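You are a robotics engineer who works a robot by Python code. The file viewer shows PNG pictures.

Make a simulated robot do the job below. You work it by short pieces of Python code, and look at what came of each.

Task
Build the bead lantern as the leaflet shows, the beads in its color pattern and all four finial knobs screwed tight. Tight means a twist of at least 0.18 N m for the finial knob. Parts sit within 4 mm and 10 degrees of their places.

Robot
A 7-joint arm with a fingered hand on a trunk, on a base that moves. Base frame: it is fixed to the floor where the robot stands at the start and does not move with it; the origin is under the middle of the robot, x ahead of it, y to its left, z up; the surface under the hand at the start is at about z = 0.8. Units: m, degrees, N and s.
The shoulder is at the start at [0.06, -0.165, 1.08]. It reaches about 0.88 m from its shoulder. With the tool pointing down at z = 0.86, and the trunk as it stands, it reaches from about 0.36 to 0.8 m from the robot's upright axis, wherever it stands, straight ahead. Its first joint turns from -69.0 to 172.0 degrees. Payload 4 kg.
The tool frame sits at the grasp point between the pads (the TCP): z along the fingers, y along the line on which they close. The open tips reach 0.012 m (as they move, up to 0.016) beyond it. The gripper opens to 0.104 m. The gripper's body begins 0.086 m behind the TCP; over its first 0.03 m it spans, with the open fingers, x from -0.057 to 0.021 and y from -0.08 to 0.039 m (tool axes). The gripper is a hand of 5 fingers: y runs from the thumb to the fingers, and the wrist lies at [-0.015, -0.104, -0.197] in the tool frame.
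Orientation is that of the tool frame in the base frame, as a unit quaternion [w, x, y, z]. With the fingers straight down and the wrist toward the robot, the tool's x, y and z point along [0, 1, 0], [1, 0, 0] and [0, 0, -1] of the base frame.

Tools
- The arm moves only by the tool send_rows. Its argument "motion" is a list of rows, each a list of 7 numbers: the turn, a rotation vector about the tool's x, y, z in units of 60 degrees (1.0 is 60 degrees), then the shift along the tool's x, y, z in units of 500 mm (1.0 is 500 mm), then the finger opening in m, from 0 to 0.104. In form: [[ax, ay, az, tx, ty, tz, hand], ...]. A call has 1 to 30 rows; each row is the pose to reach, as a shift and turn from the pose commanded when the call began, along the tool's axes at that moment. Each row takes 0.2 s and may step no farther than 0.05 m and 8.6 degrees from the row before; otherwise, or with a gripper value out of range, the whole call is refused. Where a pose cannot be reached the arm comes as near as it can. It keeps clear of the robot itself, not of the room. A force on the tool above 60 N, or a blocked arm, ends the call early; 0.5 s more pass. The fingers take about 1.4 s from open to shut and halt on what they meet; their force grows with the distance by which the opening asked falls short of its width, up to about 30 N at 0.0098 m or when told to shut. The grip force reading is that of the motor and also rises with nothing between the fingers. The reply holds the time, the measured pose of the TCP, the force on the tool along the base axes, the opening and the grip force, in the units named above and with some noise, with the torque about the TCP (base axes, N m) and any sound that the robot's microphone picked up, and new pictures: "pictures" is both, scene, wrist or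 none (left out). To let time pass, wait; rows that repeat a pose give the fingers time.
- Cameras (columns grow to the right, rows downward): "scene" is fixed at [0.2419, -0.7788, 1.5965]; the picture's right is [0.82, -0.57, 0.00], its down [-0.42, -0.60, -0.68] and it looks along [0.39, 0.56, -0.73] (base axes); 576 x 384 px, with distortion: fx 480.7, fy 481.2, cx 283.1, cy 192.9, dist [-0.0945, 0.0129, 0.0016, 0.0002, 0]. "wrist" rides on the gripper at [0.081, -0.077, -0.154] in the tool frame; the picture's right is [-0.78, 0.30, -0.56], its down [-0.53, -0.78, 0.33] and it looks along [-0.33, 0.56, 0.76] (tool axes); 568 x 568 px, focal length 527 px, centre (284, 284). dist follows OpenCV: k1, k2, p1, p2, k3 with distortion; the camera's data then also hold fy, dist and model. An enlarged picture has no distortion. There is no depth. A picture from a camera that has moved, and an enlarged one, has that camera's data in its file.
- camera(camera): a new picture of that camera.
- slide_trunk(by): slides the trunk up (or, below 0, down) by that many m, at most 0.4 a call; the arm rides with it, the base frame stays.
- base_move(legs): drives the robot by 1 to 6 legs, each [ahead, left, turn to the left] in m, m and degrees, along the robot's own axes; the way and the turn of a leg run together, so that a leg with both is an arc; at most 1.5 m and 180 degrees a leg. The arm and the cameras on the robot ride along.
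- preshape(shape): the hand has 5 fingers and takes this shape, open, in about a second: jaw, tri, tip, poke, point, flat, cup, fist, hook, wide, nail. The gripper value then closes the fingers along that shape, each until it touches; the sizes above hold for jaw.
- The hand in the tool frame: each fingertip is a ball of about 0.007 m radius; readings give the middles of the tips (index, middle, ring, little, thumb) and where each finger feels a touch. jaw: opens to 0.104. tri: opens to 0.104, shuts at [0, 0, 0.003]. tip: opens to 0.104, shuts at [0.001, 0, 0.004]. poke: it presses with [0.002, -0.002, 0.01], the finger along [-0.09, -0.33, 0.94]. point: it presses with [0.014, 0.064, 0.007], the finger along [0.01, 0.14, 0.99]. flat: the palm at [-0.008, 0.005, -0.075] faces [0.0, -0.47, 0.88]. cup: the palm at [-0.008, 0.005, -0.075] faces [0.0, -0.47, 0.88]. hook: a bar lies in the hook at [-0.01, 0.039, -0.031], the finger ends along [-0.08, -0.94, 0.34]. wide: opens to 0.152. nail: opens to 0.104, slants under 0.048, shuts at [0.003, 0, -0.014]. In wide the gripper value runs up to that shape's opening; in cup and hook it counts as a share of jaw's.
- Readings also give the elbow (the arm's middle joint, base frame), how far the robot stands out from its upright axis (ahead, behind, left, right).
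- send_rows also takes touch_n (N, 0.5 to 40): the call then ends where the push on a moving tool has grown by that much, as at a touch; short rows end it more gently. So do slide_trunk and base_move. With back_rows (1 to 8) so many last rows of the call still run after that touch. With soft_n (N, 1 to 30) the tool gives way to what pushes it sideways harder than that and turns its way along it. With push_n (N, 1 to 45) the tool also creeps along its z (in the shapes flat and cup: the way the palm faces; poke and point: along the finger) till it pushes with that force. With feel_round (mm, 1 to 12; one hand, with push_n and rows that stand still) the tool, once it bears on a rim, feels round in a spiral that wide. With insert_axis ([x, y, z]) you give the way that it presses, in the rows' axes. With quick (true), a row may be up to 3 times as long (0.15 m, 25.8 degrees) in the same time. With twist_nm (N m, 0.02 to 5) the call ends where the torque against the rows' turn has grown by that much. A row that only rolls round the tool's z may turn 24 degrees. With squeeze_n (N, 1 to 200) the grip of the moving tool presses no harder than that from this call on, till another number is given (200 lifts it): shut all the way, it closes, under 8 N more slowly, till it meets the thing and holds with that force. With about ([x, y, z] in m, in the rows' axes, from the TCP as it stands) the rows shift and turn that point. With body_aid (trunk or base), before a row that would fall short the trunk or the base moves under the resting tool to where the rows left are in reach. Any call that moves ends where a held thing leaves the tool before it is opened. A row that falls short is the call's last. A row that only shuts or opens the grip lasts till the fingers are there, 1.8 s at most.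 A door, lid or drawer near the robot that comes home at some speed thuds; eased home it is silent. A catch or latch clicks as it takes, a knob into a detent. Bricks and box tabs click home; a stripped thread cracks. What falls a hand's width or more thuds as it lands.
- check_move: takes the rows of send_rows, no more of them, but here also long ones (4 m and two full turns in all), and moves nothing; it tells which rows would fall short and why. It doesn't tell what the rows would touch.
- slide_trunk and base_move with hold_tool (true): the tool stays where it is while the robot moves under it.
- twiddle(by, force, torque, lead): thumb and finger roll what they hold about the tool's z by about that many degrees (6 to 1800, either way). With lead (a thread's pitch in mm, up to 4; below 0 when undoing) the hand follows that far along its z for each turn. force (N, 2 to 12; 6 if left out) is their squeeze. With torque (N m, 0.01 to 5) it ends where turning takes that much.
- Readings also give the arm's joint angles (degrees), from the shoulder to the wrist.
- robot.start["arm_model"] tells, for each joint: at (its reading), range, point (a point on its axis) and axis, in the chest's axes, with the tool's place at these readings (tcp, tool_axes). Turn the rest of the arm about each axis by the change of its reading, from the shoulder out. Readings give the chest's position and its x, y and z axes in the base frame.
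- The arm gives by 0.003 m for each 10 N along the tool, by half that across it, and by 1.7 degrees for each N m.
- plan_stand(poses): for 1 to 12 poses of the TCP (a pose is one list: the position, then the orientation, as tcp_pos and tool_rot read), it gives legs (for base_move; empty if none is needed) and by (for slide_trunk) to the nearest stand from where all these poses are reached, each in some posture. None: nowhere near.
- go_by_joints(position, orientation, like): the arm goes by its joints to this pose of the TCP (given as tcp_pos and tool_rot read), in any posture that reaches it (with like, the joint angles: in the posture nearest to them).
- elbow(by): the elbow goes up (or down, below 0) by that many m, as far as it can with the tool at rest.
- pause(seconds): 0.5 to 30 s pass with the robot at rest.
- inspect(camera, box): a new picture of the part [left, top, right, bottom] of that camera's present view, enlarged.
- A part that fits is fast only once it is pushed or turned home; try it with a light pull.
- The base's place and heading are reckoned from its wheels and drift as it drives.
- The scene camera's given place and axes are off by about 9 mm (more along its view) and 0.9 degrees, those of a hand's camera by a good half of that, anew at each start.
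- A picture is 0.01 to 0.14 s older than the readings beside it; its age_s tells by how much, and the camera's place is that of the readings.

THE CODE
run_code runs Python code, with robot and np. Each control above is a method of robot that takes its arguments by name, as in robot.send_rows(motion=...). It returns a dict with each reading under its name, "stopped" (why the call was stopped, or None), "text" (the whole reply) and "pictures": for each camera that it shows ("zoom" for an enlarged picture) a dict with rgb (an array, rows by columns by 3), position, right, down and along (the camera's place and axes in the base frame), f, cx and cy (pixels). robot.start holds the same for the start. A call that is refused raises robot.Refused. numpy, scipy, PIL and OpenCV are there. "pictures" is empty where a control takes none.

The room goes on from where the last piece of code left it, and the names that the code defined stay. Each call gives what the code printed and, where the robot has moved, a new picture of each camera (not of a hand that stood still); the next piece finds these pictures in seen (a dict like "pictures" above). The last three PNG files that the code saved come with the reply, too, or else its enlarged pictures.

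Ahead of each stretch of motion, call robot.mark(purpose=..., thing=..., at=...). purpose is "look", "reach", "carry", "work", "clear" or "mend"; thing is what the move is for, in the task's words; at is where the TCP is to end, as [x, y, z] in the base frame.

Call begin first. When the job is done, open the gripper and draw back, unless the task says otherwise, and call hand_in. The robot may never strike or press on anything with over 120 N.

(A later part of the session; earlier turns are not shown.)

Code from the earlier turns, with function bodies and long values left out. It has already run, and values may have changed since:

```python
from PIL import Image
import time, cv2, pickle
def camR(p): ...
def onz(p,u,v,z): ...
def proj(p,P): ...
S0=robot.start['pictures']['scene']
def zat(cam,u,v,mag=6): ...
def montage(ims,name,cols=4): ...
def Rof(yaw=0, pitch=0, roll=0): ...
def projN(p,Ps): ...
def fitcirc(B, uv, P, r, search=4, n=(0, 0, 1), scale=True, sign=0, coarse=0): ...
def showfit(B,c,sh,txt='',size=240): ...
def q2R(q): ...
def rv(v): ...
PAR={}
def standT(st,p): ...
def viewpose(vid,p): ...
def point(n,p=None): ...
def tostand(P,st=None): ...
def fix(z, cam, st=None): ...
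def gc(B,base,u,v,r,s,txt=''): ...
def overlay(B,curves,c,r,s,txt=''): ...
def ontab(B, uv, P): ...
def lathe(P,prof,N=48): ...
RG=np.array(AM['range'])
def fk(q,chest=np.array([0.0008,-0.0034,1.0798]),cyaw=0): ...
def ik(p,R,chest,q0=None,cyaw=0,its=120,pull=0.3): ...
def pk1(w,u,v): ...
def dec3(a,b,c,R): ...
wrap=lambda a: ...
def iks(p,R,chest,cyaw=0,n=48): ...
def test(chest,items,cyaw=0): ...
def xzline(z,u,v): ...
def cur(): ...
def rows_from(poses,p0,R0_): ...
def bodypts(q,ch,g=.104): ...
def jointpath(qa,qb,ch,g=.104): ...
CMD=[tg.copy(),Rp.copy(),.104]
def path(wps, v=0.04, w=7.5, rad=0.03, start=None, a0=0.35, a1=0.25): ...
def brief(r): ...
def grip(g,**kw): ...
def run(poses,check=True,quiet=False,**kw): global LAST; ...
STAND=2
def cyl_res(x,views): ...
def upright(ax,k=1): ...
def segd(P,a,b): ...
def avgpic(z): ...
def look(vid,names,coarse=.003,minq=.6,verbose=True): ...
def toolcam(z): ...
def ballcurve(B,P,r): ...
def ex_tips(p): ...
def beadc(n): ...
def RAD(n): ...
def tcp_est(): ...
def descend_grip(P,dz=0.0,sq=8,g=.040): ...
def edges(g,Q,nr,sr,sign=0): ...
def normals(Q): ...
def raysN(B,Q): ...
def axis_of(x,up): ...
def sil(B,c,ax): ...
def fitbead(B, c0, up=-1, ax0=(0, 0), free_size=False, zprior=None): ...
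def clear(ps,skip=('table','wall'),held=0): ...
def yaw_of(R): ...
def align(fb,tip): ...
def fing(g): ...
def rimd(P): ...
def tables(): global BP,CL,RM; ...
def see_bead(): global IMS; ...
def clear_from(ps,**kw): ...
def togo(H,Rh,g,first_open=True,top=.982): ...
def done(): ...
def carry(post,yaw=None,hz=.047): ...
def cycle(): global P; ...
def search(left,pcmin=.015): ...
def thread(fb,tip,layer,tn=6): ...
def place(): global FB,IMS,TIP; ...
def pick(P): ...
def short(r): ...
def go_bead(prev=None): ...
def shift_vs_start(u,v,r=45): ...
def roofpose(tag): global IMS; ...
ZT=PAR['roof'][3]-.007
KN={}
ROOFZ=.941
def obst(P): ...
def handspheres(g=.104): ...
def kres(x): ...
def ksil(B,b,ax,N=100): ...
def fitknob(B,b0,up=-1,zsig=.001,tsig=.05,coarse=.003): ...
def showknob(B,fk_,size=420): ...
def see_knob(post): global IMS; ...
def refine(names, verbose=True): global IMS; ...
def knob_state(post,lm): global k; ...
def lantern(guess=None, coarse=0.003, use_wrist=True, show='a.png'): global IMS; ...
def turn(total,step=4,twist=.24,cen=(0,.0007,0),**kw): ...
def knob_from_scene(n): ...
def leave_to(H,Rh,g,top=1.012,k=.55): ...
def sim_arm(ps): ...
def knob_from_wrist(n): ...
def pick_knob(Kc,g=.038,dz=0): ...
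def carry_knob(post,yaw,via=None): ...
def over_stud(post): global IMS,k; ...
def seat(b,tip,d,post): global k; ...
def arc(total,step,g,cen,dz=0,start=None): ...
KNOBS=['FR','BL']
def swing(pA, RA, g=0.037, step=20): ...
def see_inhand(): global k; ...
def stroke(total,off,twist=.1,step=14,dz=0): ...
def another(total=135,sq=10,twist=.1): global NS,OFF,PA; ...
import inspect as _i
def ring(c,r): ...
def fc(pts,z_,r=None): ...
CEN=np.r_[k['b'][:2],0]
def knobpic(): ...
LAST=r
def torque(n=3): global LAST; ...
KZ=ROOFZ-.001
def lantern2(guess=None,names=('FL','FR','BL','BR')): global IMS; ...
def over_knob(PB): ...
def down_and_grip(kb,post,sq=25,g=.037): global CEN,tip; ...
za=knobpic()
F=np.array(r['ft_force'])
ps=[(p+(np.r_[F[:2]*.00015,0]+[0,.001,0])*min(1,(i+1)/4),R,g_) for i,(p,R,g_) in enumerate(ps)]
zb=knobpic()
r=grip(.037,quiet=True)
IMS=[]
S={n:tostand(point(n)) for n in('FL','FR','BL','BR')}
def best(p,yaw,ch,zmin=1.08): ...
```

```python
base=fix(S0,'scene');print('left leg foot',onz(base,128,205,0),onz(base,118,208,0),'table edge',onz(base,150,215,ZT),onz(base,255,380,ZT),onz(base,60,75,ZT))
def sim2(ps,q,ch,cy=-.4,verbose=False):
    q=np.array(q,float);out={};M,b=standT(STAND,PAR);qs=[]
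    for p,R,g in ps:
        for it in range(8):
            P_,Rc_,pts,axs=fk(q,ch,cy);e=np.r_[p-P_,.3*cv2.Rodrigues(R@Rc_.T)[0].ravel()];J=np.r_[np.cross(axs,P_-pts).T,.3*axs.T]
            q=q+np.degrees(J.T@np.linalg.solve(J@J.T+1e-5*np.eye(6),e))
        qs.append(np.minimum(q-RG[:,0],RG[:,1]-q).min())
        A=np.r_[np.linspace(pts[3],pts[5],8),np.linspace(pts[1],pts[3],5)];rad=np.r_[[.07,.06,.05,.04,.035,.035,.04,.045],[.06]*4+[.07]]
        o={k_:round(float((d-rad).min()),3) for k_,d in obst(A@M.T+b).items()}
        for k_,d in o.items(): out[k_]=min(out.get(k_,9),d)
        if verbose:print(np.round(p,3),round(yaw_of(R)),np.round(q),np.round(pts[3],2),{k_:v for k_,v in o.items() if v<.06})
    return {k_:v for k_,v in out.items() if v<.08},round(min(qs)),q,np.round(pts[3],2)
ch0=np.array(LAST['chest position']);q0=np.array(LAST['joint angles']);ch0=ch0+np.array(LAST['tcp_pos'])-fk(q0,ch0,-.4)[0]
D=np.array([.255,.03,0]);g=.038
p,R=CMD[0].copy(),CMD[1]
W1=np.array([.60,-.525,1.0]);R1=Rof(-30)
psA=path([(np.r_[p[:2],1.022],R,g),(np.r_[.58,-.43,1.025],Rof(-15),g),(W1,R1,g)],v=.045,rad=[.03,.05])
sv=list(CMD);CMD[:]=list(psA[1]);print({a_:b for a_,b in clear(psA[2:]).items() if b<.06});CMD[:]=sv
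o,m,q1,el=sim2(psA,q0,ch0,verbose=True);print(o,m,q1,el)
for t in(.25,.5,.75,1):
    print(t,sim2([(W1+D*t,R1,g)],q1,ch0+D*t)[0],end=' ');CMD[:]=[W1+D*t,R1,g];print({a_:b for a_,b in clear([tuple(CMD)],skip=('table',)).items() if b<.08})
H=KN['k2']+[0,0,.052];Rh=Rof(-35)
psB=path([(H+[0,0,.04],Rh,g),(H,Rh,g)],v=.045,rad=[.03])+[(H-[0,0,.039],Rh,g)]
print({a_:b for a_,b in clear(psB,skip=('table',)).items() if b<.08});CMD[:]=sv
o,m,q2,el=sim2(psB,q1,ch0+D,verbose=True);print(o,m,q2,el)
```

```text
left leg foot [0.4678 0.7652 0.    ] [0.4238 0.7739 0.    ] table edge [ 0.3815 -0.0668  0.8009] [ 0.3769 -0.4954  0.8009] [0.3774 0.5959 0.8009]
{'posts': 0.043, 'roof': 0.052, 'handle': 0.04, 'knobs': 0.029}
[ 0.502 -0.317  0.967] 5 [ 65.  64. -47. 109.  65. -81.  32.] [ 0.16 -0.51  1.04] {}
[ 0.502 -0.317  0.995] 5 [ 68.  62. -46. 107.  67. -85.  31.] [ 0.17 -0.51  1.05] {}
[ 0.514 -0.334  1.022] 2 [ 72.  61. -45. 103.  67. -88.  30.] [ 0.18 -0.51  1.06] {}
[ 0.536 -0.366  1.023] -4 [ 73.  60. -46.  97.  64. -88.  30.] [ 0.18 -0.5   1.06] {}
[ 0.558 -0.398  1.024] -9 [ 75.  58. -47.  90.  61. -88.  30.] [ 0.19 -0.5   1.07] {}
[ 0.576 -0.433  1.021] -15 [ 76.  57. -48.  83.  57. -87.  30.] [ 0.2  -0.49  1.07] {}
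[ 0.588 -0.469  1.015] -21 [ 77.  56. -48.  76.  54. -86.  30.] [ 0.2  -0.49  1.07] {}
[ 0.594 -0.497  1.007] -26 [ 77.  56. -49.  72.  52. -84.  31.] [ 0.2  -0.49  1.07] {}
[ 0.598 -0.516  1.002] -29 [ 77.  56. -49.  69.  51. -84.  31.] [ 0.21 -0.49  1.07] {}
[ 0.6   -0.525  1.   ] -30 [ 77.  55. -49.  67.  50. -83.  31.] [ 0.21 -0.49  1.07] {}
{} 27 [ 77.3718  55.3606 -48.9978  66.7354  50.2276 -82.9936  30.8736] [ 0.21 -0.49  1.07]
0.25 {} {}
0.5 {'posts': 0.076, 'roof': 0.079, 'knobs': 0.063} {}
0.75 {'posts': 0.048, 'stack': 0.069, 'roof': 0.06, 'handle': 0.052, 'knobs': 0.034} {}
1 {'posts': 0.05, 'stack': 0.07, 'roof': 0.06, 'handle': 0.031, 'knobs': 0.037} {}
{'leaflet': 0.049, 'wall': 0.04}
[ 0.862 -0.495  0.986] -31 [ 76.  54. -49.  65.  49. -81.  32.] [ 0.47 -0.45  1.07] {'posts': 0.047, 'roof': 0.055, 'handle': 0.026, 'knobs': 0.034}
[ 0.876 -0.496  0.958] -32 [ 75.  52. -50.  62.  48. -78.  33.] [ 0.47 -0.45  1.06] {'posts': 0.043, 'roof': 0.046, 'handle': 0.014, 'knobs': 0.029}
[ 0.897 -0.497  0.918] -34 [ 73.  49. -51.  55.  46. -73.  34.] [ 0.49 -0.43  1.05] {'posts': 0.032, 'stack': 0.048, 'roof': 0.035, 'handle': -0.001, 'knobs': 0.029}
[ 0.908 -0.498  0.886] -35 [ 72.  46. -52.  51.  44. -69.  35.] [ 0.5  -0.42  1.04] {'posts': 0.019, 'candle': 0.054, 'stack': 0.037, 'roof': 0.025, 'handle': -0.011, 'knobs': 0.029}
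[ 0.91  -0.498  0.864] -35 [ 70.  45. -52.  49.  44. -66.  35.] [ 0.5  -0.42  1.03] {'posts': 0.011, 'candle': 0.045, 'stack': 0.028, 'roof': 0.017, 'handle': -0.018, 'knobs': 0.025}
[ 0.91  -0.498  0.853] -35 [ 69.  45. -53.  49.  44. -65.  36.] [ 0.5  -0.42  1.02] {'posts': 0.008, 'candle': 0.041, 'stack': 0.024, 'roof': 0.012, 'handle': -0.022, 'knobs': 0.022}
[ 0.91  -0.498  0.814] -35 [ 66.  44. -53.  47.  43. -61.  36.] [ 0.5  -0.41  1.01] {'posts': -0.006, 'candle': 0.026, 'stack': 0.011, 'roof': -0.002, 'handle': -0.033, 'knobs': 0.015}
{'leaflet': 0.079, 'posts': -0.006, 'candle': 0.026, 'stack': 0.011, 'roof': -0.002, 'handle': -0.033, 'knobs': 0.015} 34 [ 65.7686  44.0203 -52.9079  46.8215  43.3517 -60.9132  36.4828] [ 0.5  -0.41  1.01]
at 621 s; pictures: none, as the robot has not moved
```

```python
def swivel(q,ch,dz,cy=-.4):
    q=np.array(q,float);P0,R0_,pts,_=fk(q,ch,cy);zt=pts[3][2]+dz
    for it in range(400):
        P_,Rc_,pts,axs=fk(q,ch,cy);e=np.r_[P0-P_,.3*cv2.Rodrigues(R0_@Rc_.T)[0].ravel()];J=np.r_[np.cross(axs,P_-pts).T,.3*axs.T]
        n=np.linalg.svd(J)[2][-1];je=np.r_[np.cross(axs[:3],pts[3]-pts[:3])[:,2],0,0,0,0]@n
        if abs(zt-pts[3][2])<.002 and np.linalg.norm(e)<1e-4:break
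        q=q+np.degrees(J.T@np.linalg.solve(J@J.T+1e-5*np.eye(6),e)+n*np.sign(je*(zt-pts[3][2]))*.01*(abs(zt-pts[3][2])>.002))
    return q
for dzT,dzE,D in((0,.14,np.array([.255,.03,0])),(.07,.10,np.array([.265,.03,0])),(.07,.13,np.array([.265,.045,0]))):
    ch1=ch0+[0,0,dzT];W1=np.array([.86,-.495,1.0])-D
    psA=path([(np.r_[p[:2],1.022],R,g),(np.r_[.58,-.43,1.025],Rof(-15),g),(W1,R1,g)],v=.045,rad=[.03,.05])
    o,m,q1,el=sim2(psA[2:] if dzT else psA,q0,ch1);q1=swivel(q1,ch1,dzE);print('----',dzT,dzE,np.round(q1),fk(q1,ch1)[2][3])
    ch=ch1+D;print(sim2([(W1+D,R1,g)],q1,ch)[0])
    psB=path([(H+[0,0,.04],Rh,g),(H,Rh,g)],v=.045,rad=[.03],start=(W1+D,R1,g))+[(H-[0,0,.039],Rh,g)]
    o,m,q2,el=sim2(psB,q1,ch);print('k2',o,m,np.round(q2),el)
    for ys in(120,140):
        T_=S['BR']+[0,0,.021]
        psC=path([(H+[-.006,0,.0],Rh,0),(np.r_[.72,-.50,1.0],Rof(20),0),(T_+[0,0,.026],Rof(ys),0),(T_,Rof(ys),0)],v=.042,rad=[.02,.07,.02],start=psB[-1])
        o,m,q3,el=sim2(psC,q2,ch);print(' carry',ys,len(psC),o,m,np.round(q3),el)
        for ye in(0,-20):
            st=arc(ys-ye,14,0,np.zeros(3),start=(S['BR']+[0,0,.002],Rof(ys)));o,m,q4,el=sim2(st,q3,ch);print('   stroke',ys,ye,o,m,np.round(q4),el)
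```

```text
---- 0 0.14 [ 124.   54. -132.   65.   90.  -56.   40.] [ 0.1896 -0.4811  1.2095]
{}
k2 {'leaflet': 0.079, 'handle': 0.068} 15 [  97.   43. -132.   47.   92.  -39.   48.] [ 0.52 -0.41  1.12]
 carry 120 25 {'leaflet': 0.079, 'handle': 0.074} 2 [ 131.   88. -121.   96.  129. -112. -103.] [ 0.29 -0.52  1.11]
   stroke 120 0 {} 7 [ 127.  118. -104.  131.   81.  -80.   14.] [ 0.15 -0.49  1.01]
   stroke 120 -20 {} 7 [ 125.  116. -104.  137.   69.  -85.   39.] [ 0.16 -0.5   1.02]
 carry 140 28 {'leaflet': 0.079, 'handle': 0.074} -5 [ 128.   83. -121.   96.  127. -118. -119.] [ 0.31 -0.52  1.13]
   stroke 140 0 {} 1 [ 126.  118. -103.  131.   81.  -79.   14.] [ 0.15 -0.49  1.02]
   stroke 140 -20 {} 1 [ 124.  115. -103.  137.   69.  -85.   40.] [ 0.16 -0.5   1.03]
---- 0.07 0.1 [ 104.   62. -108.   71.   73.  -59.   45.] [ 0.1805 -0.5051  1.2105]
{}
k2 {'leaflet': 0.079, 'handle': 0.076} 37 [  81.   45. -110.   44.   75.  -39.   51.] [ 0.52 -0.41  1.13]
 carry 120 25 {'leaflet': 0.079} 9 [ 102.   91. -102.   99.  125. -103. -109.] [ 0.28 -0.53  1.17]
   stroke 120 0 {} 11 [ 91. 120. -95. 133.  77. -51.  16.] [ 0.12 -0.49  1.17]
   stroke 120 -20 {} 5 [ 91. 118. -95. 139.  60. -60.  48.] [ 0.13 -0.49  1.17]
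 carry 140 28 {'leaflet': 0.079} 1 [ 101.   86. -102.   99.  121. -111. -123.] [ 0.31 -0.52  1.18]
   stroke 140 0 {} 9 [ 90. 120. -95. 133.  77. -51.  17.] [ 0.12 -0.49  1.17]
   stroke 140 -20 {} 5 [ 90. 118. -95. 139.  60. -60.  49.] [ 0.13 -0.49  1.17]
---- 0.07 0.13 [ 115.   59. -128.   68.   83.  -51.   44.] [ 0.1827 -0.4976  1.2424]
{}
k2 {'leaflet': 0.078} 19 [  86.   42. -126.   40.   90.  -33.   47.] [ 0.53 -0.39  1.14]
 carry 120 25 {'leaflet': 0.079} 7 [ 117.   91. -117.   96.  124. -105. -111.] [ 0.28 -0.51  1.17]
   stroke 120 0 {} 13 [ 110.  122. -106.  131.   77.  -61.   10.] [ 0.12 -0.47  1.11]
   stroke 120 -20 {} 8 [ 109.  121. -107.  136.   61.  -67.   40.] [ 0.12 -0.47  1.12]
 carry 140 28 {'leaflet': 0.079} 1 [ 116.   86. -118.   96.  121. -111. -126.] [ 0.31 -0.51  1.18]
   stroke 140 0 {} 8 [ 109.  122. -105.  131.   77.  -60.   10.] [ 0.12 -0.47  1.11]
   stroke 140 -20 {} 8 [ 108.  120. -106.  136.   61.  -67.   40.] [ 0.12 -0.47  1.12]
at 621 s; pictures: none, as the robot has not moved
```

```python
robot.mark(purpose='clear',thing='finial knob',at=(CMD[0]+[0,0,.07]).tolist())
r=robot.slide_trunk(by=.07);LAST=r;short(r);p,R=cur();CMD[0],CMD[1]=p,R
D=np.array([.265,.03,0]);W1=np.array([.86,-.495,1.0])-D;g=.038
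robot.mark(purpose='reach',thing='finial knob',at=(KN['k2']+[0,0,.0135]).tolist())
psA=path([(np.r_[.575,-.42,1.023],Rof(-13),g),(W1,R1,g)],v=.045,rad=[.05])
print({a_:b for a_,b in clear(psA).items() if b<.06},sim_arm(psA))
assert min(clear(psA).values())>.02
r=run(psA);short(r)
r=robot.elbow(by=.10);LAST=r;short(r);print(r['text'])
```

```text
t 622.3 tcp [0.5014, -0.3139, 1.0233] F [1.3, -0.9, 0.2] w 0.037 gf 0.0 q [64, 64, -49, 110, 65, -79, 33] el [0.15, -0.51, 1.11] [] 
{'posts': 0.053, 'handle': 0.041, 'knobs': 0.047} ({}, 'margin', 36, [69.0, 59.0, -51.0, 71.0, 51.0, -76.0, 36.0], [0.19, -0.5, 1.12])
OFF by [0.0017 0.0008 0.0022]
t 624.3 tcp [0.5967, -0.5242, 1.0022] F [0.0, -0.4, -0.6] M [-0.01, 0.0, -0.01] w 0.037 gf 0.0 q [67.8, 57.9, -48.9, 71.2, 49.8, -76.1, 35.4] stopped: None
    joints allow a turn about the tool's z of: [80.0, -70.0]
  t 624.3 tcp [0.5967, -0.5242, 1.0022] F [0.0, -0.4, -0.6] w 0.037 gf 0.0 q [68, 58, -49, 71, 50, -76, 35] el [0.19, -0.49, 1.12] [] 
  t 626.0 tcp [0.5968, -0.5244, 1.0018] F [-0.5, 0.0, -0.5] w 0.037 gf 0.1 q [89, 63, -88, 71, 64, -63, 44] el [0.18, -0.51, 1.19] [] 
clock: 626.0
tcp_pos: [0.5968, -0.5244, 1.0018]
tool_rot: [-0.001, 0.866, 0.501, -0.002]
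ft_force: [-0.5, 0.0, -0.5]
moment: [0.04, 0.01, -0.01]
grip_width: 0.037
gripper_force: 0.1
shape: tri
fingertips: [[0.0077, 0.0255, 0.0036], [-0.0086, 0.0249, 0.0044], [-0.0261, -0.0067, -0.0553], [-0.0372, -0.0082, -0.0619], [-0.0001, -0.0268, 0.0029]]
joint angles: [89.1, 62.7, -87.5, 71.4, 64.2, -63.2, 43.9]
elbow: [0.1761, -0.5068, 1.1906]
trunk travel left (down, up): [-0.668, 0.242]
robot x, y, heading: [-0.0568, -0.045, -0.2]
stands out: [0.708, 0.24, 0.24, 0.538]
chest position: [-0.0513, -0.052, 1.1948]
chest axes: [[1.0, -0.0075, -0.0027], [0.0076, 1.0, 0.004], [0.0027, -0.004, 1.0]]
at 626 s; pictures: scene, wrist
```

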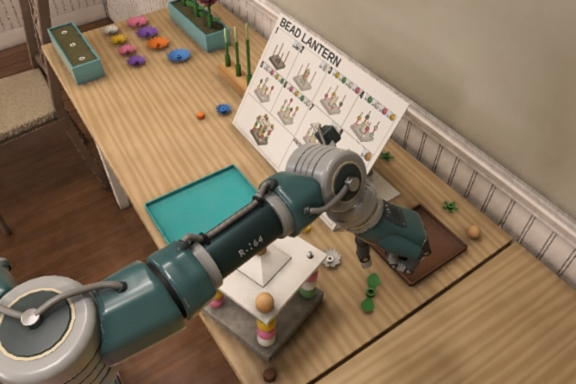

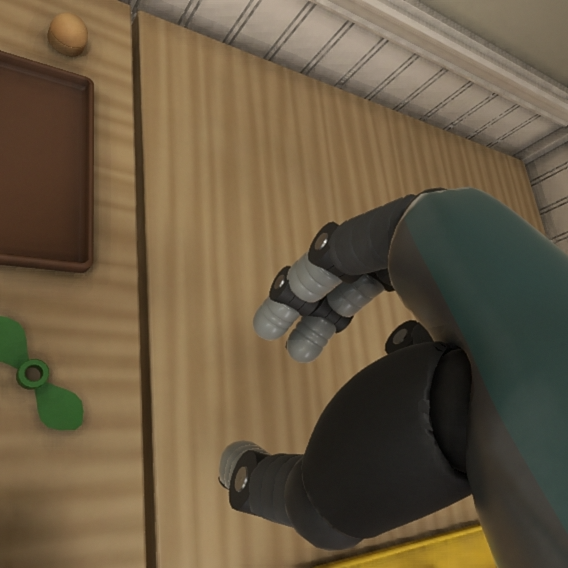

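```python
def armstate():
    q=np.array(LAST['joint angles']);ch=np.array(LAST['chest position']);cy=np.degrees(np.arctan2(LAST['chest axes'][1][0],LAST['chest axes'][0][0]));return q,ch+np.array(LAST['tcp_pos'])-fk(q,ch,cy)[0],cy
q1,ch1,cy=armstate()
for D in(np.array([.265,.03,0]),np.array([.275,.025,0])):
    P1=CMD[0]+D
    for t in(.5,.75,1):print(t,sim2([(CMD[0]+D*t,R1,g)],q1,ch1+D*t)[0],end='')
    psB=path([(H+[0,0,.04],Rh,g),(H,Rh,g)],v=.045,rad=[.03],start=(P1,R1,g))+[(H-[0,0,.039],Rh,g)]
    o,m,q2,el=sim2(psB,q1,ch1+D);print('k2',o,m,np.round(q2),el)
```

```text
0.5 {}0.75 {}1 {}k2 {'leaflet': 0.079, 'handle': 0.059} 39 [ 72.  43. -90.  41.  63. -43.  48.] [ 0.51 -0.42  1.11]
0.5 {}0.75 {}1 {}k2 {'leaflet': 0.079, 'handle': 0.066} 45 [ 72.  46. -91.  47.  60. -44.  53.] [ 0.51 -0.43  1.11]
at 626 s; pictures: none, as the robot has not moved
```

```python
r=robot.base_move(legs=[[.272,.028,0]]);LAST=r;print(r['text']);p,R=cur();CMD[0],CMD[1]=p,R
base=fix(avgpic(robot.camera(camera='wrist')['pictures']['wrist']),'wrist');uv=proj(base,KN['k2']+[0,0,.013]);print(uv)
z=fix(avgpic(zat('wrist',*uv,6)),'wrist');k=fitknob(z,KN['k2'],up=1,zsig=.0001,tsig=.005,coarse=.012);print(k['b'],(k['b']-KN['k2'])*1000,k['inl']);Image.fromarray(showknob(z,k,568)).save('a.png')
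```

```text
clock: 628.7
tcp_pos: [0.8744, -0.4963, 1.0013]
tool_rot: [-0.001, 0.866, 0.5, -0.001]
ft_force: [0.9, -0.5, 0.4]
moment: [-0.02, 0.02, 0.0]
grip_width: 0.037
gripper_force: 0.0
shape: tri
fingertips: [[0.0077, 0.0255, 0.0036], [-0.0086, 0.0249, 0.0044], [-0.0261, -0.0067, -0.0553], [-0.0372, -0.0082, -0.0619], [-0.0001, -0.0268, 0.0029]]
joint angles: [89.2, 62.6, -87.4, 71.3, 64.2, -63.3, 43.8]
elbow: [0.4552, -0.4806, 1.1943]
trunk travel left (down, up): [-0.689, 0.221]
robot x, y, heading: [0.2237, -0.0183, -0.5]
stands out: [0.709, 0.24, 0.24, 0.538]
chest position: [0.2272, -0.0247, 1.1943]
chest axes: [[1.0, -0.0067, -0.0029], [0.0067, 1.0, 0.0039], [0.0029, -0.0039, 1.0]]
[111.843  386.8312]
[ 0.9115 -0.499   0.8008] [ 1.6505 -1.0308 -0.1159] (0.97, 1.0)
at 629 s; pictures: scene, wrist, a.png
```

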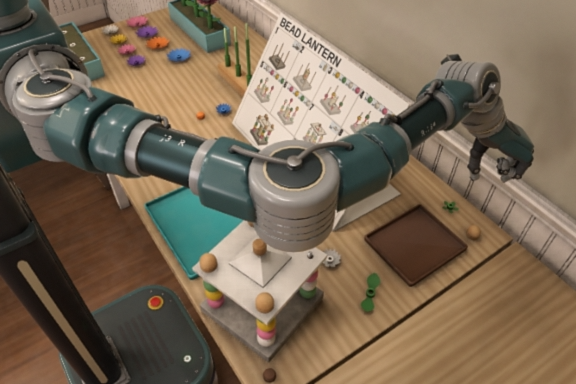

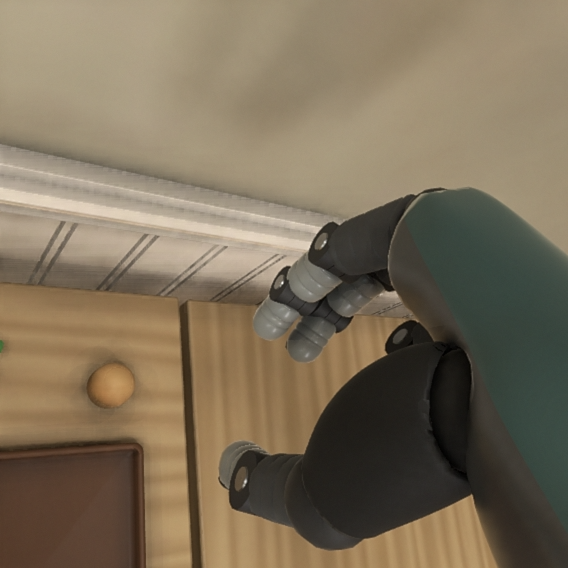

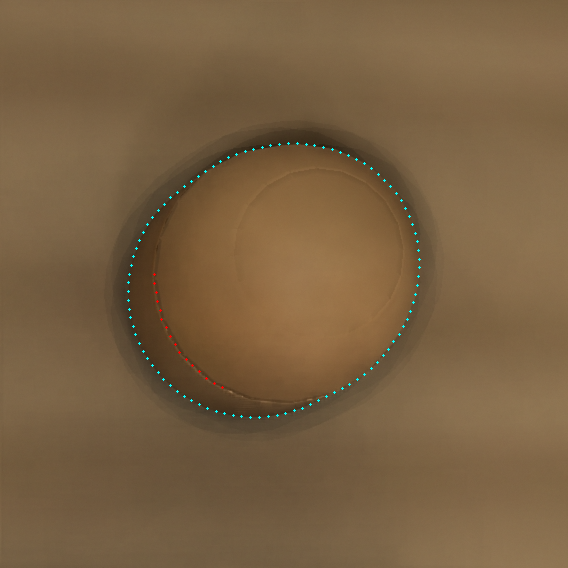

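```python
KN['k2']=np.r_[k['b'][:2],ZT]
print([onz(base,*u,ZT+.012) for u in((135,443),(60,447),(5,450),(143,455))])
H=KN['k2']+[0,0,.052];Rh=Rof(-42)
psB=path([(H+[0,0,.045],Rh,g),(H,Rh,g)],v=.045,rad=[.03]);q1,ch1,cy=armstate()
print(sim2(psB+[(H-[0,0,.039],Rh,g)],q1,ch1),{a_:b for a_,b in clear(psB+[(H-[0,0,.039],Rh,g)],skip=('table',)).items() if b<.08})
hs,hr=handspheres(g);Pw=KN['k2']+[0,0,.0135]+hs@Rh.T;print(np.c_[Pw,hr][[2,6,7]])
print(robot.check_move(motion=rows_from(psB+[(H-[0,0,.039],Rh,g)],CMD[0],CMD[1]))['text'])
```

```text
[array([ 0.8736, -0.5124,  0.8129]), array([ 0.8751, -0.4669,  0.8129]), array([ 0.876 , -0.4377,  0.8129]), array([ 0.8657, -0.5173,  0.8129])]
({'leaflet': 0.069, 'handle': 0.065}, 44, array([ 72.5201,  44.7618, -91.6575,  45.9262,  57.4399, -47.658 ,  60.512 ]), array([ 0.52, -0.42,  1.11])) {'leaflet': 0.063, 'wall': 0.04}
[[ 0.8922 -0.4816  0.8114  0.008 ]
 [ 0.8832 -0.4736  0.8294  0.01  ]
 [ 0.8795 -0.4702  0.8594  0.012 ]]
every row is in reach
fingertips at the last pose, as now bent (base frame): [[0.935, -0.511, 0.81], [0.923, -0.523, 0.81], [0.889, -0.514, 0.869], [0.88, -0.522, 0.876], [0.891, -0.482, 0.811]]
at 629 s; pictures: scene, wrist
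```

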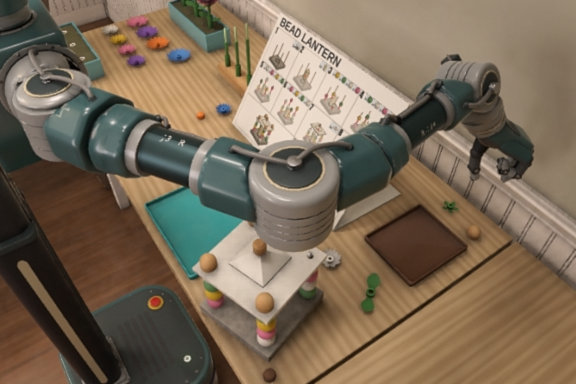

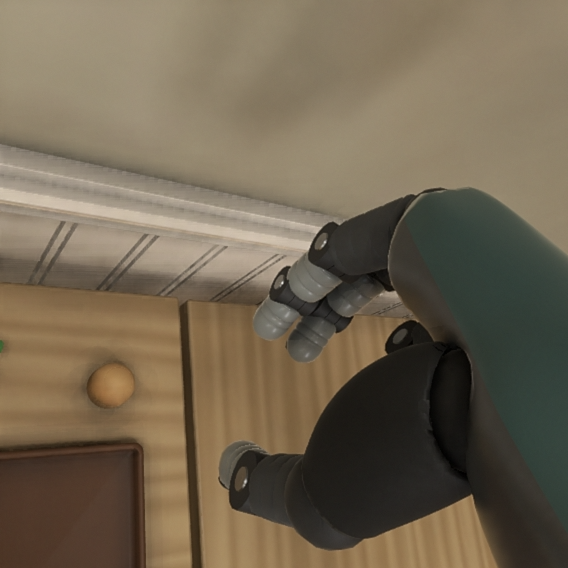

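```python
robot.mark(purpose='reach',thing='finial knob',at=(KN['k2']+[0,0,.0135]).tolist())
r=run(psB);short(r)
Kc,k=knob_from_wrist('k2');print(sim_arm([(Kc+[0,0,.0135],Rh,g)]))
```

```text
OFF by [-0.0026 -0.0012  0.0005]
t 630.4 tcp [0.9089, -0.5002, 0.8534] F [0.4, 0.7, 0.1] M [0.03, 0.08, -0.03] w 0.037 gf 0.1 q [76.4, 49.7, -91.7, 52.6, 57.7, -51.5, 59.7] stopped: None
    joints allow a turn about the tool's z of: [40.0, -60.0]
  t 630.4 tcp [0.9089, -0.5002, 0.8534] F [0.4, 0.7, 0.1] w 0.037 gf 0.1 q [76, 50, -92, 53, 58, -52, 60] el [0.51, -0.44, 1.14] [] 
k2 [ 0.911  -0.4993  0.8009] [-0.4617 -0.3423  0.0038] (1.0, 1.0)
({'leaflet': 0.072, 'handle': 0.065}, 'margin', 45, [73.0, 46.0, -92.0, 47.0, 58.0, -48.0, 61.0], [0.52, -0.43, 1.11])
at 630 s; pictures: scene, wrist, a.png
```

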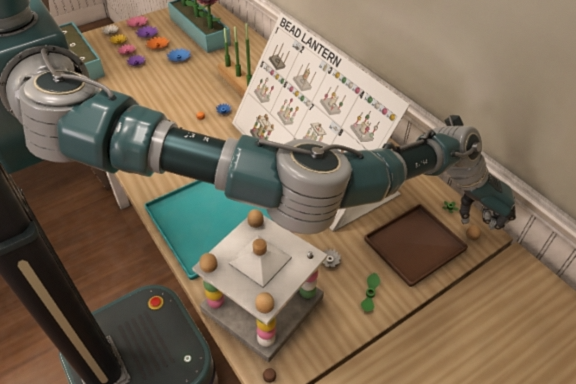

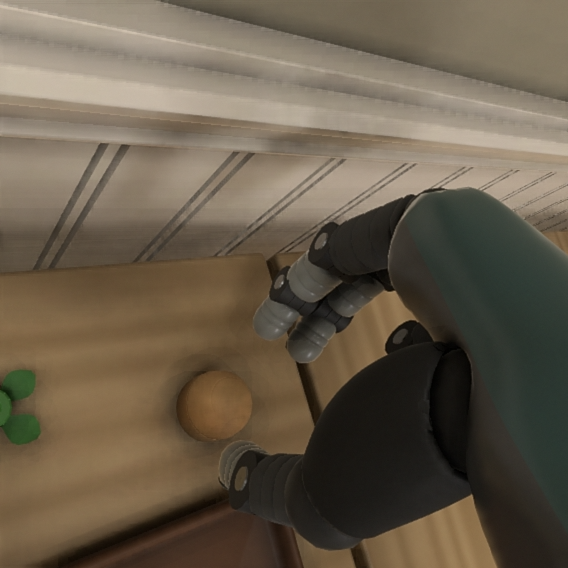

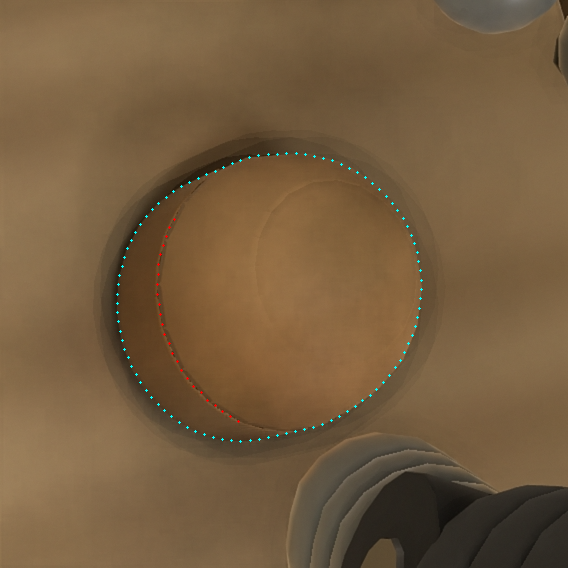

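```python
k=pick_knob(Kc,dz=0)
q1,ch1,cy=armstate();p=CMD[0].copy()
for back,dy in((.15,0),(.2,0),(.25,0),(.2,-.05),(.25,-.05)):
    D=np.array([-back,dy,0]);T_=S['BR']+[0,0,.021];P2=np.array([.60,-.44,1.01]);P1=P2-D
    psC=path([(p+[-.004,0,.04],CMD[1],0),(P1,Rof(0),0)],v=.045,rad=[.02]);o,m,q2,el=sim2(psC,q1,ch1);print(back,dy,'lift',o,m,{a_:b for a_,b in clear(psC,held=.017).items() if b<.06})
    for ys in(110,125):
        psD=path([(T_+[0,0,.026],Rof(ys),0),(T_,Rof(ys),0)],v=.042,rad=[.02],start=(P2,Rof(0),0));o,m,q3,el=sim2(psD,q2,ch1+D);print('  carry',ys,len(psD),o,m,np.round(q3),el,end=' | ')
        for ye in(-40,-60,-80):
            st=arc(ys-ye,14,0,np.zeros(3),start=(S['BR']+[0,0,.002],Rof(ys)));o,m,q4,el=sim2(st,q3,ch1+D);print(ye,o,m,end=' ')
        print(np.round(q4))
```

```text
OFF by [-0.0016 -0.0006  0.0013]
  t 633.3 tcp [0.9103, -0.4995, 0.8153] F [-0.3, 0.0, 0.2] w 0.037 gf 0.0 q [72, 47, -91, 48, 57, -48, 60] el [0.52, -0.42, 1.12] [] 
  knob in tool [-0.6638  1.1313 14.2342] [-0.0771 -0.357 ] (0.99, 0.9642857142857143)
  t 634.4 tcp [0.9108, -0.4997, 0.8131] F [-0.5, 0.2, 0.3] w 0.0217 gf 7.9 q [72, 47, -91, 48, 57, -47, 60] el [0.52, -0.42, 1.12] ['touch: [[0.0063, 0.0139, 0.004], [-0.006, 0.0145, 0.0037], -, -, [0.001, -0.0129, 0.0034]]'] 
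0.15 0 lift {'leaflet': 0.068, 'handle': 0.07} 43 {'leaflet': 0.013}
  carry 110 18 {} 13 [  84.   69.  -84.   72.  124. -100. -105.] [ 0.27 -0.51  1.17] | -40 {} 20 -60 {} 20 -80 {} 9 [  80.   72.  -85.  113.   53. -106.  117.]
  carry 125 20 {} 5 [  84.   65.  -84.   68.  120. -108. -117.] [ 0.29 -0.5   1.17] | -40 {} 11 -60 {} 12 -80 {} 9 [  80.   72.  -84.  113.   53. -106.  117.]
0.2 0 lift {'leaflet': 0.068, 'handle': 0.07} 47 {'leaflet': 0.012}
  carry 110 18 {} 9 [  83.   59.  -81.   57.  120. -104. -108.] [ 0.27 -0.48  1.17] | -40 {} 16 -60 {} 16 -80 {} 11 [  81.   65.  -85.  102.   52. -104.  113.]
  carry 125 20 {} 1 [  84.   54.  -82.   52.  116. -112. -122.] [ 0.29 -0.46  1.17] | -40 {} 7 -60 {} 7 -80 {} 7 [  81.   65.  -84.  102.   52. -104.  113.]
0.25 0 lift {'leaflet': 0.068, 'handle': 0.07} 47 {'leaflet': 0.019}
  carry 110 18 {} 3 [  85.   45.  -79.   34.  115. -110. -116.] [ 0.28 -0.43  1.17] | -40 {} 10 -60 {} 10 -80 {} 10 [  82.   58.  -85.   90.   51. -102.  109.]
  carry 125 20 {} -5 [  87.   38.  -83.   22.  109. -118. -135.] [ 0.31 -0.39  1.17] | -40 {} 1 -60 {} 1 -80 {} 1 [  82.   58.  -84.   90.   51. -102.  109.]
0.2 -0.05 lift {'leaflet': 0.066, 'handle': 0.07} 47 {'leaflet': -0.004}
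  carry 110 18 {} 14 [  83.   59.  -81.   66.  122.  -99. -100.] [ 0.27 -0.53  1.17] | -40 {} 21 -60 {} 18 -80 {} 6 [  82.   60.  -86.  105.   54. -109.  120.]
  carry 125 20 {} 5 [  84.   54.  -82.   61.  119. -108. -113.] [ 0.29 -0.51  1.17] | -40 {} 12 -60 {} 12 -80 {} 6 [  82.   60.  -85.  105.   54. -109.  120.]
0.25 -0.05 lift {'leaflet': 0.064, 'handle': 0.07} 47 {'leaflet': 0.003}
  carry 110 18 {} 9 [  83.   48.  -78.   48.  118. -104. -106.] [ 0.27 -0.49  1.16] | -40 {} 16 -60 {} 16 -80 {} 9 [  83.   53.  -86.   93.   53. -106.  115.]
  carry 125 20 {} 0 [  85.   42.  -80.   40.  114. -113. -121.] [ 0.29 -0.46  1.17] | -40 {} 7 -60 {} 7 -80 {} 7 [  83.   53.  -86.   93.   53. -106.  115.]
at 634 s; pictures: scene, wrist, a.png
```

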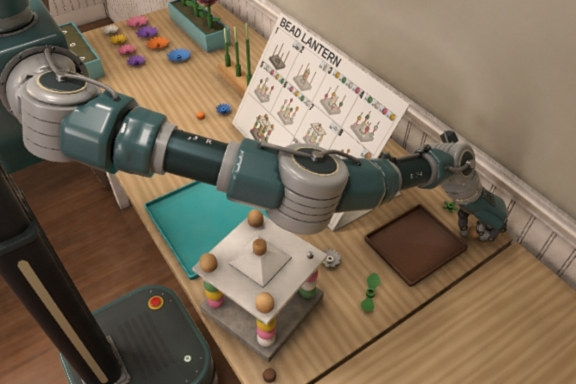

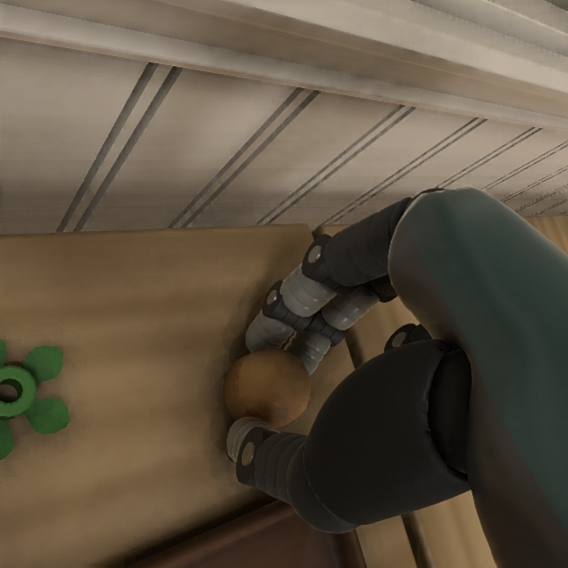

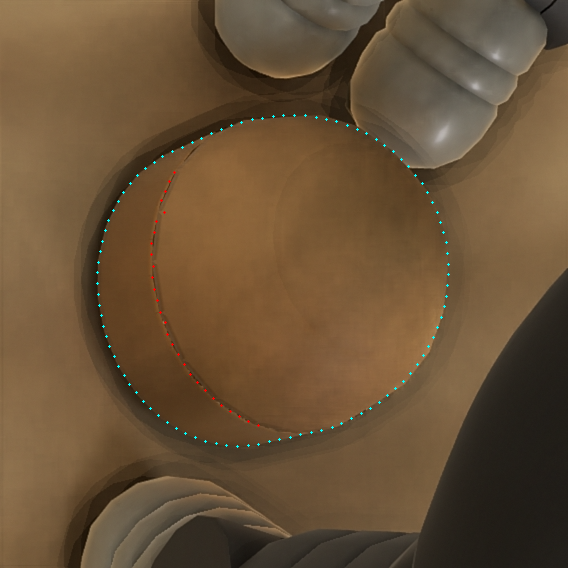

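```python
D=np.array([-.18,0,0]);T_=S['BR']+[0,0,.0133+.025];P2=np.array([.63,-.48,1.0]);P1=P2-D;p=CMD[0].copy()
psC=path([(p+[-.003,0,.04],CMD[1],0),(P1,Rof(-5),0)],v=.045,rad=[.02]);o,m,q2,el=sim2(psC,q1,ch1);c_={a_:b for a_,b in clear(psC,held=.017).items() if b<.08};print(o,m,c_)
assert min(c_.values())>.03
robot.mark(purpose='carry',thing='finial knob',at=(S['BR']+[0,0,.004]).tolist())
r=run(psC);short(r);assert not r['stopped']
r=robot.base_move(legs=[[-.18,0,0]]);LAST=r;short(r);print(r['text'].split('\n')[-5:]);p,R=cur();CMD[0],CMD[1]=p,R
psD=path([(T_+[.004,-.003,.012],Rof(108),0),(T_,Rof(110),0)],v=.042,rad=[.02]);print(len(psD),sim_arm(psD),{a_:b for a_,b in clear(psD,held=.017).items() if b<.06})
assert min(clear(psD,held=.017).values())>.008
r=run(psD);short(r)
```

```text
{'leaflet': 0.068, 'handle': 0.069} 46 {'leaflet': 0.026}
Traceback (most recent call last):
  File "code164", line 3, in <module>
    assert min(c_.values())>.03
           ^^^^^^^^^^^^^^^^^^^^
AssertionError
at 634 s; pictures: none, as the robot has not moved
```

```python
P2=np.array([.63,-.50,1.0]);P1=P2-D
psC=path([(p+[-.003,0,.04],CMD[1],0),(P1,Rof(-5),0)],v=.045,rad=[.02]);o,m,q2,el=sim2(psC,q1,ch1);c_={a_:b for a_,b in clear(psC,held=.017).items() if b<.08};print(o,m,c_)
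assert min(c_.values())>.03
robot.mark(purpose='carry',thing='finial knob',at=(S['BR']+[0,0,.004]).tolist())
r=run(psC);short(r);assert not r['stopped']
r=robot.base_move(legs=[[-.18,0,0]]);LAST=r;short(r);print(r['text'].split('\n')[-5:]);p,R=cur();CMD[0],CMD[1]=p,R
psD=path([(T_+[.004,-.003,.012],Rof(108),0),(T_,Rof(110),0)],v=.042,rad=[.02]);print(len(psD),sim_arm(psD),{a_:b for a_,b in clear(psD,held=.017).items() if b<.06})
assert min(clear(psD,held=.017).values())>.008
r=run(psD);short(r)
```

```text
{'leaflet': 0.069, 'handle': 0.069} 46 {'leaflet': 0.033}
OFF by [-0.0022 -0.0016 -0.0017]
t 636.8 tcp [0.8078, -0.5016, 0.9983] F [-1.1, -0.2, -0.8] M [-0.02, -0.01, -0.01] w 0.0216 gf 7.9 q [83.6, 76.0, -81.5, 82.0, 80.1, -55.8, 12.8] stopped: None
    touch: [[0.006, 0.0143, 0.0038], [-0.0062, 0.014, 0.004], -, -, [0.0005, -0.0134, 0.0033]]
    joints allow a turn about the tool's z of: [140.0, -70.0]
  t 636.8 tcp [0.8078, -0.5016, 0.9983] F [-1.1, -0.2, -0.8] w 0.0216 gf 7.9 q [84, 76, -82, 82, 80, -56, 13] el [0.38, -0.52, 1.19] ['touch: [[0.006, 0.0143, 0.0038], [-0.0062, 0.014, 0.004], -, -, [0.0005, -0.0134, 0.0033]]'] 
  t 638.8 tcp [0.6267, -0.5018, 0.9995] F [-0.6, 0.1, 0.0] w 0.0216 gf 7.8 q [84, 76, -82, 82, 80, -56, 13] el [0.2, -0.51, 1.19] ['touch: [[0.0054, 0.0141, 0.0046], [-0.0061, 0.0145, 0.0046], -, -, [0.0006, -0.014, 0.0028]]'] 
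['trunk travel left (down, up): [-0.691, 0.219]', 'robot x, y, heading: [0.0448, -0.0156, -0.6]', 'stands out: [0.644, 0.24, 0.24, 0.554]', 'chest position: [0.0461, -0.024, 1.197]', 'chest axes: [[0.9999, -0.01, -0.0016], [0.01, 0.9999, 0.0042], [0.0016, -0.0042, 1.0]]']
18 ({}, 'margin', 10, [81.0, 64.0, -77.0, 63.0, 120.0, -105.0, -105.0], [0.27, -0.49, 1.17]) {'posts': 0.012, 'stack': 0.036, 'roof': 0.027, 'handle': 0.034}
OFF by [ 0.0028  0.0005 -0.0004]
t 643.6 tcp [0.5395, -0.4219, 0.9896] F [0.3, 0.5, 0.0] M [0.01, -0.06, 0.0] w 0.0219 gf 8.2 q [82.7, 63.8, -78.5, 63.4, 119.9, -105.0, -105.5] stopped: None
    touch: [[0.0066, 0.0135, 0.0042], [-0.006, 0.0147, 0.0038], -, -, [-0.0001, -0.0128, 0.0039]]
    joints allow a turn about the tool's z of: [260.0, -70.0]
  t 643.6 tcp [0.5395, -0.4219, 0.9896] F [0.3, 0.5, 0.0] w 0.0219 gf 8.2 q [83, 64, -78, 63, 120, -105, -106] el [0.27, -0.48, 1.17] ['touch: [[0.0066, 0.0135, 0.0042], [-0.006, 0.0147, 0.0038], -, -, [-0.0001, -0.0128, 0.0039]]']
at 644 s; pictures: scene, wrist
```

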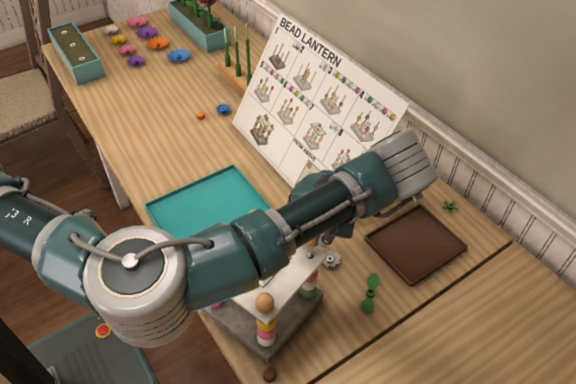

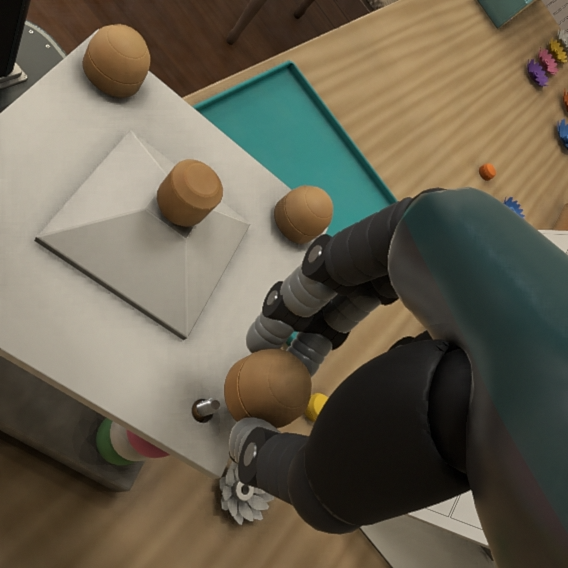

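```python
base=fix(avgpic(robot.camera(camera='wrist')['pictures']['wrist']),'wrist');cam0=base['position'].copy();ax0=camR(base)
def samecam(zr):
    # a zoom with the same (averaged) camera pose as base
    raw=robot.camera(camera='wrist')['pictures']['wrist'];z=fix(avgpic(zr),'wrist');return z
z=samecam(zat('wrist',210,407,6));P_=S['BR'];ppm=z['f']/((P_-z['position'])@z['along'])
c,s,q,sh=fitcirc(z,projN(z,[P_])[0],P_,.00197,search=3,coarse=int(.004*ppm));Pt=onz(z,*c,P_[2]);print('tip',(Pt-P_)*1000,s,q);IMS=[showfit(z,c,sh,'tip')]
Ph=np.r_[P_[:2],ROOFZ];c2,s2,q2,sh2=fitcirc(z,projN(z,[Ph])[0],Ph,.00495,search=3,coarse=int(.004*ppm),sign=1);Pho=onz(z,*c2,ROOFZ);print('hole',(Pho-Ph)*1000,s2,q2);IMS.append(showfit(z,c2,sh2,'hole'))
montage(IMS,'a.png',2);Image.fromarray(z['rgb']).save('c.png')
for n in('FL','BL'):
    P0=np.r_[S[n][:2],KZ];zz=samecam(zat('wrist',*proj(base,P0+[0,0,.013]),4));kk=fitknob(zz,P0,up=1,zsig=.001,tsig=.002,coarse=.004);print(n,(kk['b']-P0)*1000,kk['inl'])
zk=zat('wrist',268,394,4);T=toolcam(zk);k=fitknob(T,np.array([0,0,.0133]),zsig=.0008,tsig=.05);Image.fromarray(showknob(T,k,568)).save('b.png')
Tz=toolcam(z);kb_=z['position']+camR(z)@np.c_[Tz['right'],Tz['down'],Tz['along']].T@(k['b']-Tz['position'])
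print('in tool',k['b']*1000,k['inl'],'tilt',np.degrees((CMD[1]@k['ax'])[:2]),'bottom - tip',(kb_-Pt)*1000)
```

```text
tip [ 0.2065 -1.2305  0.    ] 1.0037542217407158 0.9444444444444444
hole [ 0.429  -2.3938  0.    ] 1.0089814021880705 0.5416666666666666
FL [-0.0602 -0.2282 -0.1534] (0.95, 1.0)
BL [ 0.5218 -0.2719 -0.2105] (0.96, 1.0)
in tool [-0.6419  1.1907 13.744 ] (0.88, 0.8928571428571429) tilt [-0.4924  0.3987] bottom - tip [ 2.8409  3.2092 24.0588]
at 644 s; pictures: a.png, c.png, b.png
```

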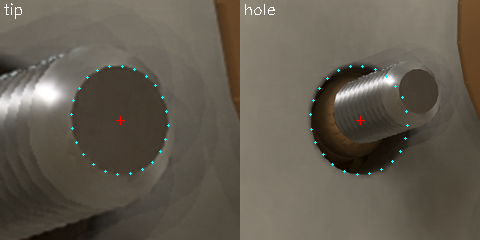

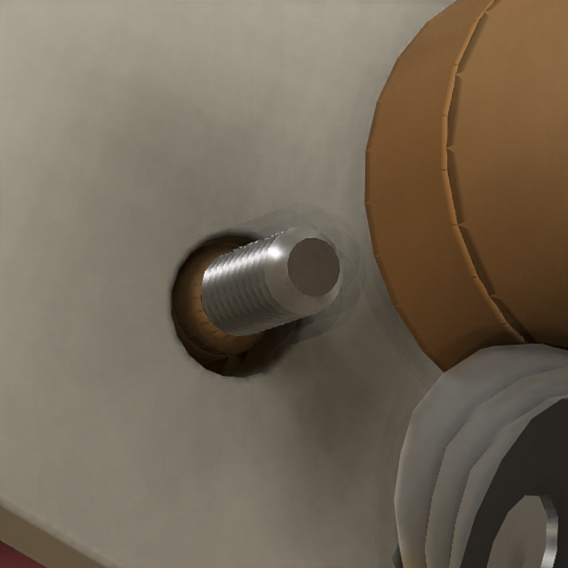

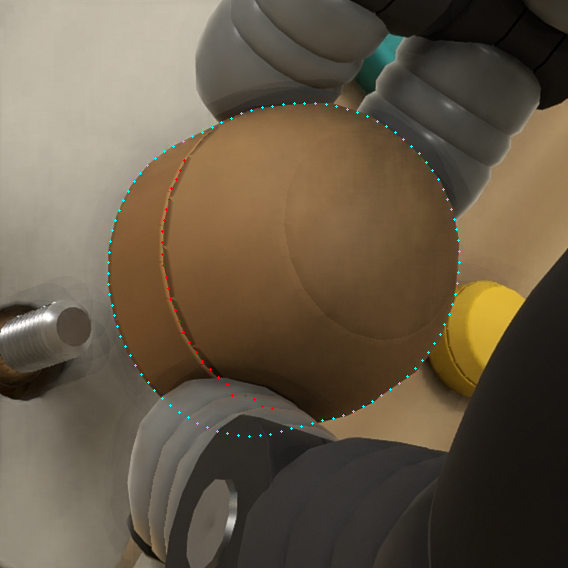

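```python
tip=Pt+[0,.0003,0];t=CMD[0]+np.r_[-.0028,-.0029,0]
r=run([(t-[0,0,.009],CMD[1],0),(t-[0,0,.017],CMD[1],0)],quiet=True);short(r)
p,R=tcp_est();b=p+R@k['b'];print('bottom - tip',(b-tip)*1000)
d=(tip-b)[:2]*.8
assert np.abs(d).max()<.003
b=seat(b,tip,d,'BR')
```

```text
OFF by [ 0.0023  0.0007 -0.0004]
  t 644.4 tcp [0.5362, -0.4246, 0.9726] F [0.4, 0.0, -0.1] w 0.0225 gf 7.9 q [81, 64, -78, 64, 120, -104, -107] el [0.26, -0.48, 1.17] ['touch: [[0.0058, 0.0131, 0.0036], [-0.0065, 0.013, 0.0034], -, -, [0.0006, -0.0127, 0.0026]]'] 
bottom - tip [-0.2901 -0.3733  7.2206]
OFF by [ 0.0015  0.0013 -0.0014]
  t 645.8 tcp [0.5356, -0.4237, 0.9549] F [-0.1, 1.0, 0.8] w 0.0214 gf 7.9 q [79, 64, -78, 63, 119, -102, -108] el [0.27, -0.48, 1.16] ['touch: [[0.0062, 0.0128, 0.0028], [-0.0054, 0.0137, 0.0026], -, -, [0.0001, -0.0131, 0.0017]]'] 
  in tool [-0.439   1.1312 13.2258] (0.85, 0.9285714285714286) bottom - tip [-0.3806  0.9216 -8.7428] tilt [ 0.1953 -0.2722] [0.01, 0.05, -0.02]
at 646 s; pictures: scene, wrist, b.png
```

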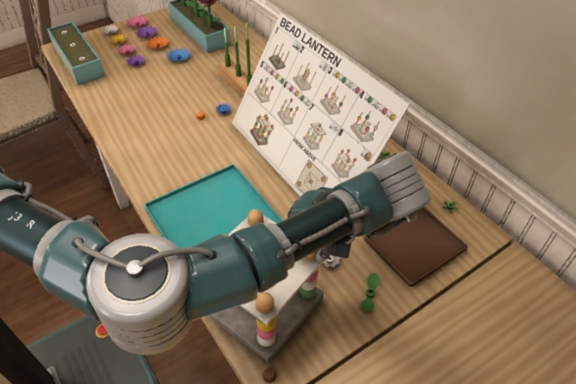

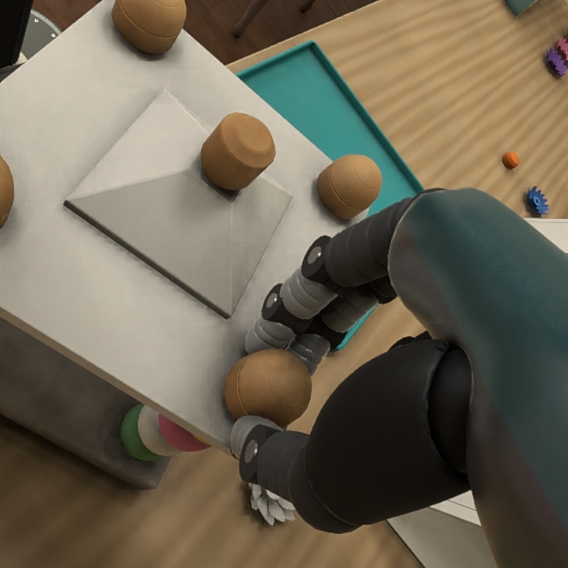

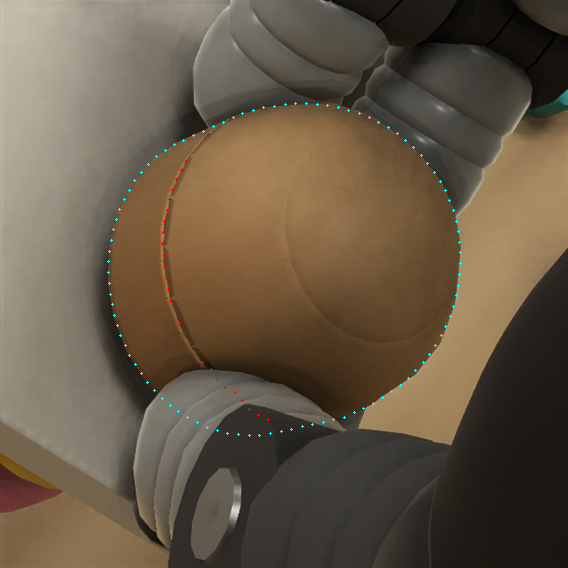

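```python
CEN=np.r_[k['b'][:2],0];P_start=CMD[0].copy()
ps=stroke(180,[.0008,.0008,0],dz=-.0009);print(len(ps),sim_arm(ps),{a_:b for a_,b in clear([(p,R,.037) for p,R,_ in ps]).items() if b<.04})
KNOBS.append('BR')
robot.mark(purpose='work',thing='finial knob',at=CMD[0].tolist())
r=run(ps,twist_nm=.1);short(r);print(r['moment'])
see_inhand();bb=PAR['base'].copy();lantern2(names=('FL','FR','BL'));print(PAR['base']-bb);PAR['base']=bb
```

```text
15 ({}, 'margin', 15, [76.0, 72.0, -80.0, 110.0, 50.0, -100.0, 106.0], [0.22, -0.51, 1.16]) {'posts': 0.011, 'candle': 0.037, 'stack': 0.014, 'roof': 0.003, 'handle': 0.007}
OFF by [-0.0001 -0.0005 -0.002 ]
t 649.3 tcp [0.5348, -0.4223, 0.9534] F [-1.2, -4.6, 1.1] M [-0.05, -0.03, 0.01] w 0.0215 gf 7.8 q [74.2, 72.3, -78.7, 110.9, 48.2, -99.0, 105.6] stopped: None
    touch: [[0.0059, 0.0126, 0.0028], [-0.0058, 0.0133, 0.0031], -, -, [-0.0006, -0.0134, 0.0028]]
    joints allow a turn about the tool's z of: [80.0, -250.0]
  t 649.3 tcp [0.5348, -0.4223, 0.9534] F [-1.2, -4.6, 1.1] w 0.0215 gf 7.8 q [74, 72, -79, 111, 48, -99, 106] el [0.22, -0.5, 1.17] ['touch: [[0.0059, 0.0126, 0.0028], [-0.0058, 0.0133, 0.0031], -, -, [-0.0006, -0.0134, 0.0028]]'] 
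[-0.05, -0.03, 0.01]
   in tool [-0.7522  1.1349 12.936 ] bottom - tip [ -1.9257  -0.485  -10.1612]
  FL [-0.32 -1.31  0.  ] (0.32, 0.0967741935483871)
  FR [ 0.21  0.09 -0.  ] (0.83, 1.0)
  BL [ 0.1   0.31 -0.  ] (0.66, 0.9393939393939394)
lantern moved mm [-8.4637  2.4968] deg 17.59 [ 0.1  0.2 -0.1 -0.2]
[0.0002 0.0002 0.0012 0.     0.    ]
at 649 s; pictures: scene, wrist, b.png, c.png
```

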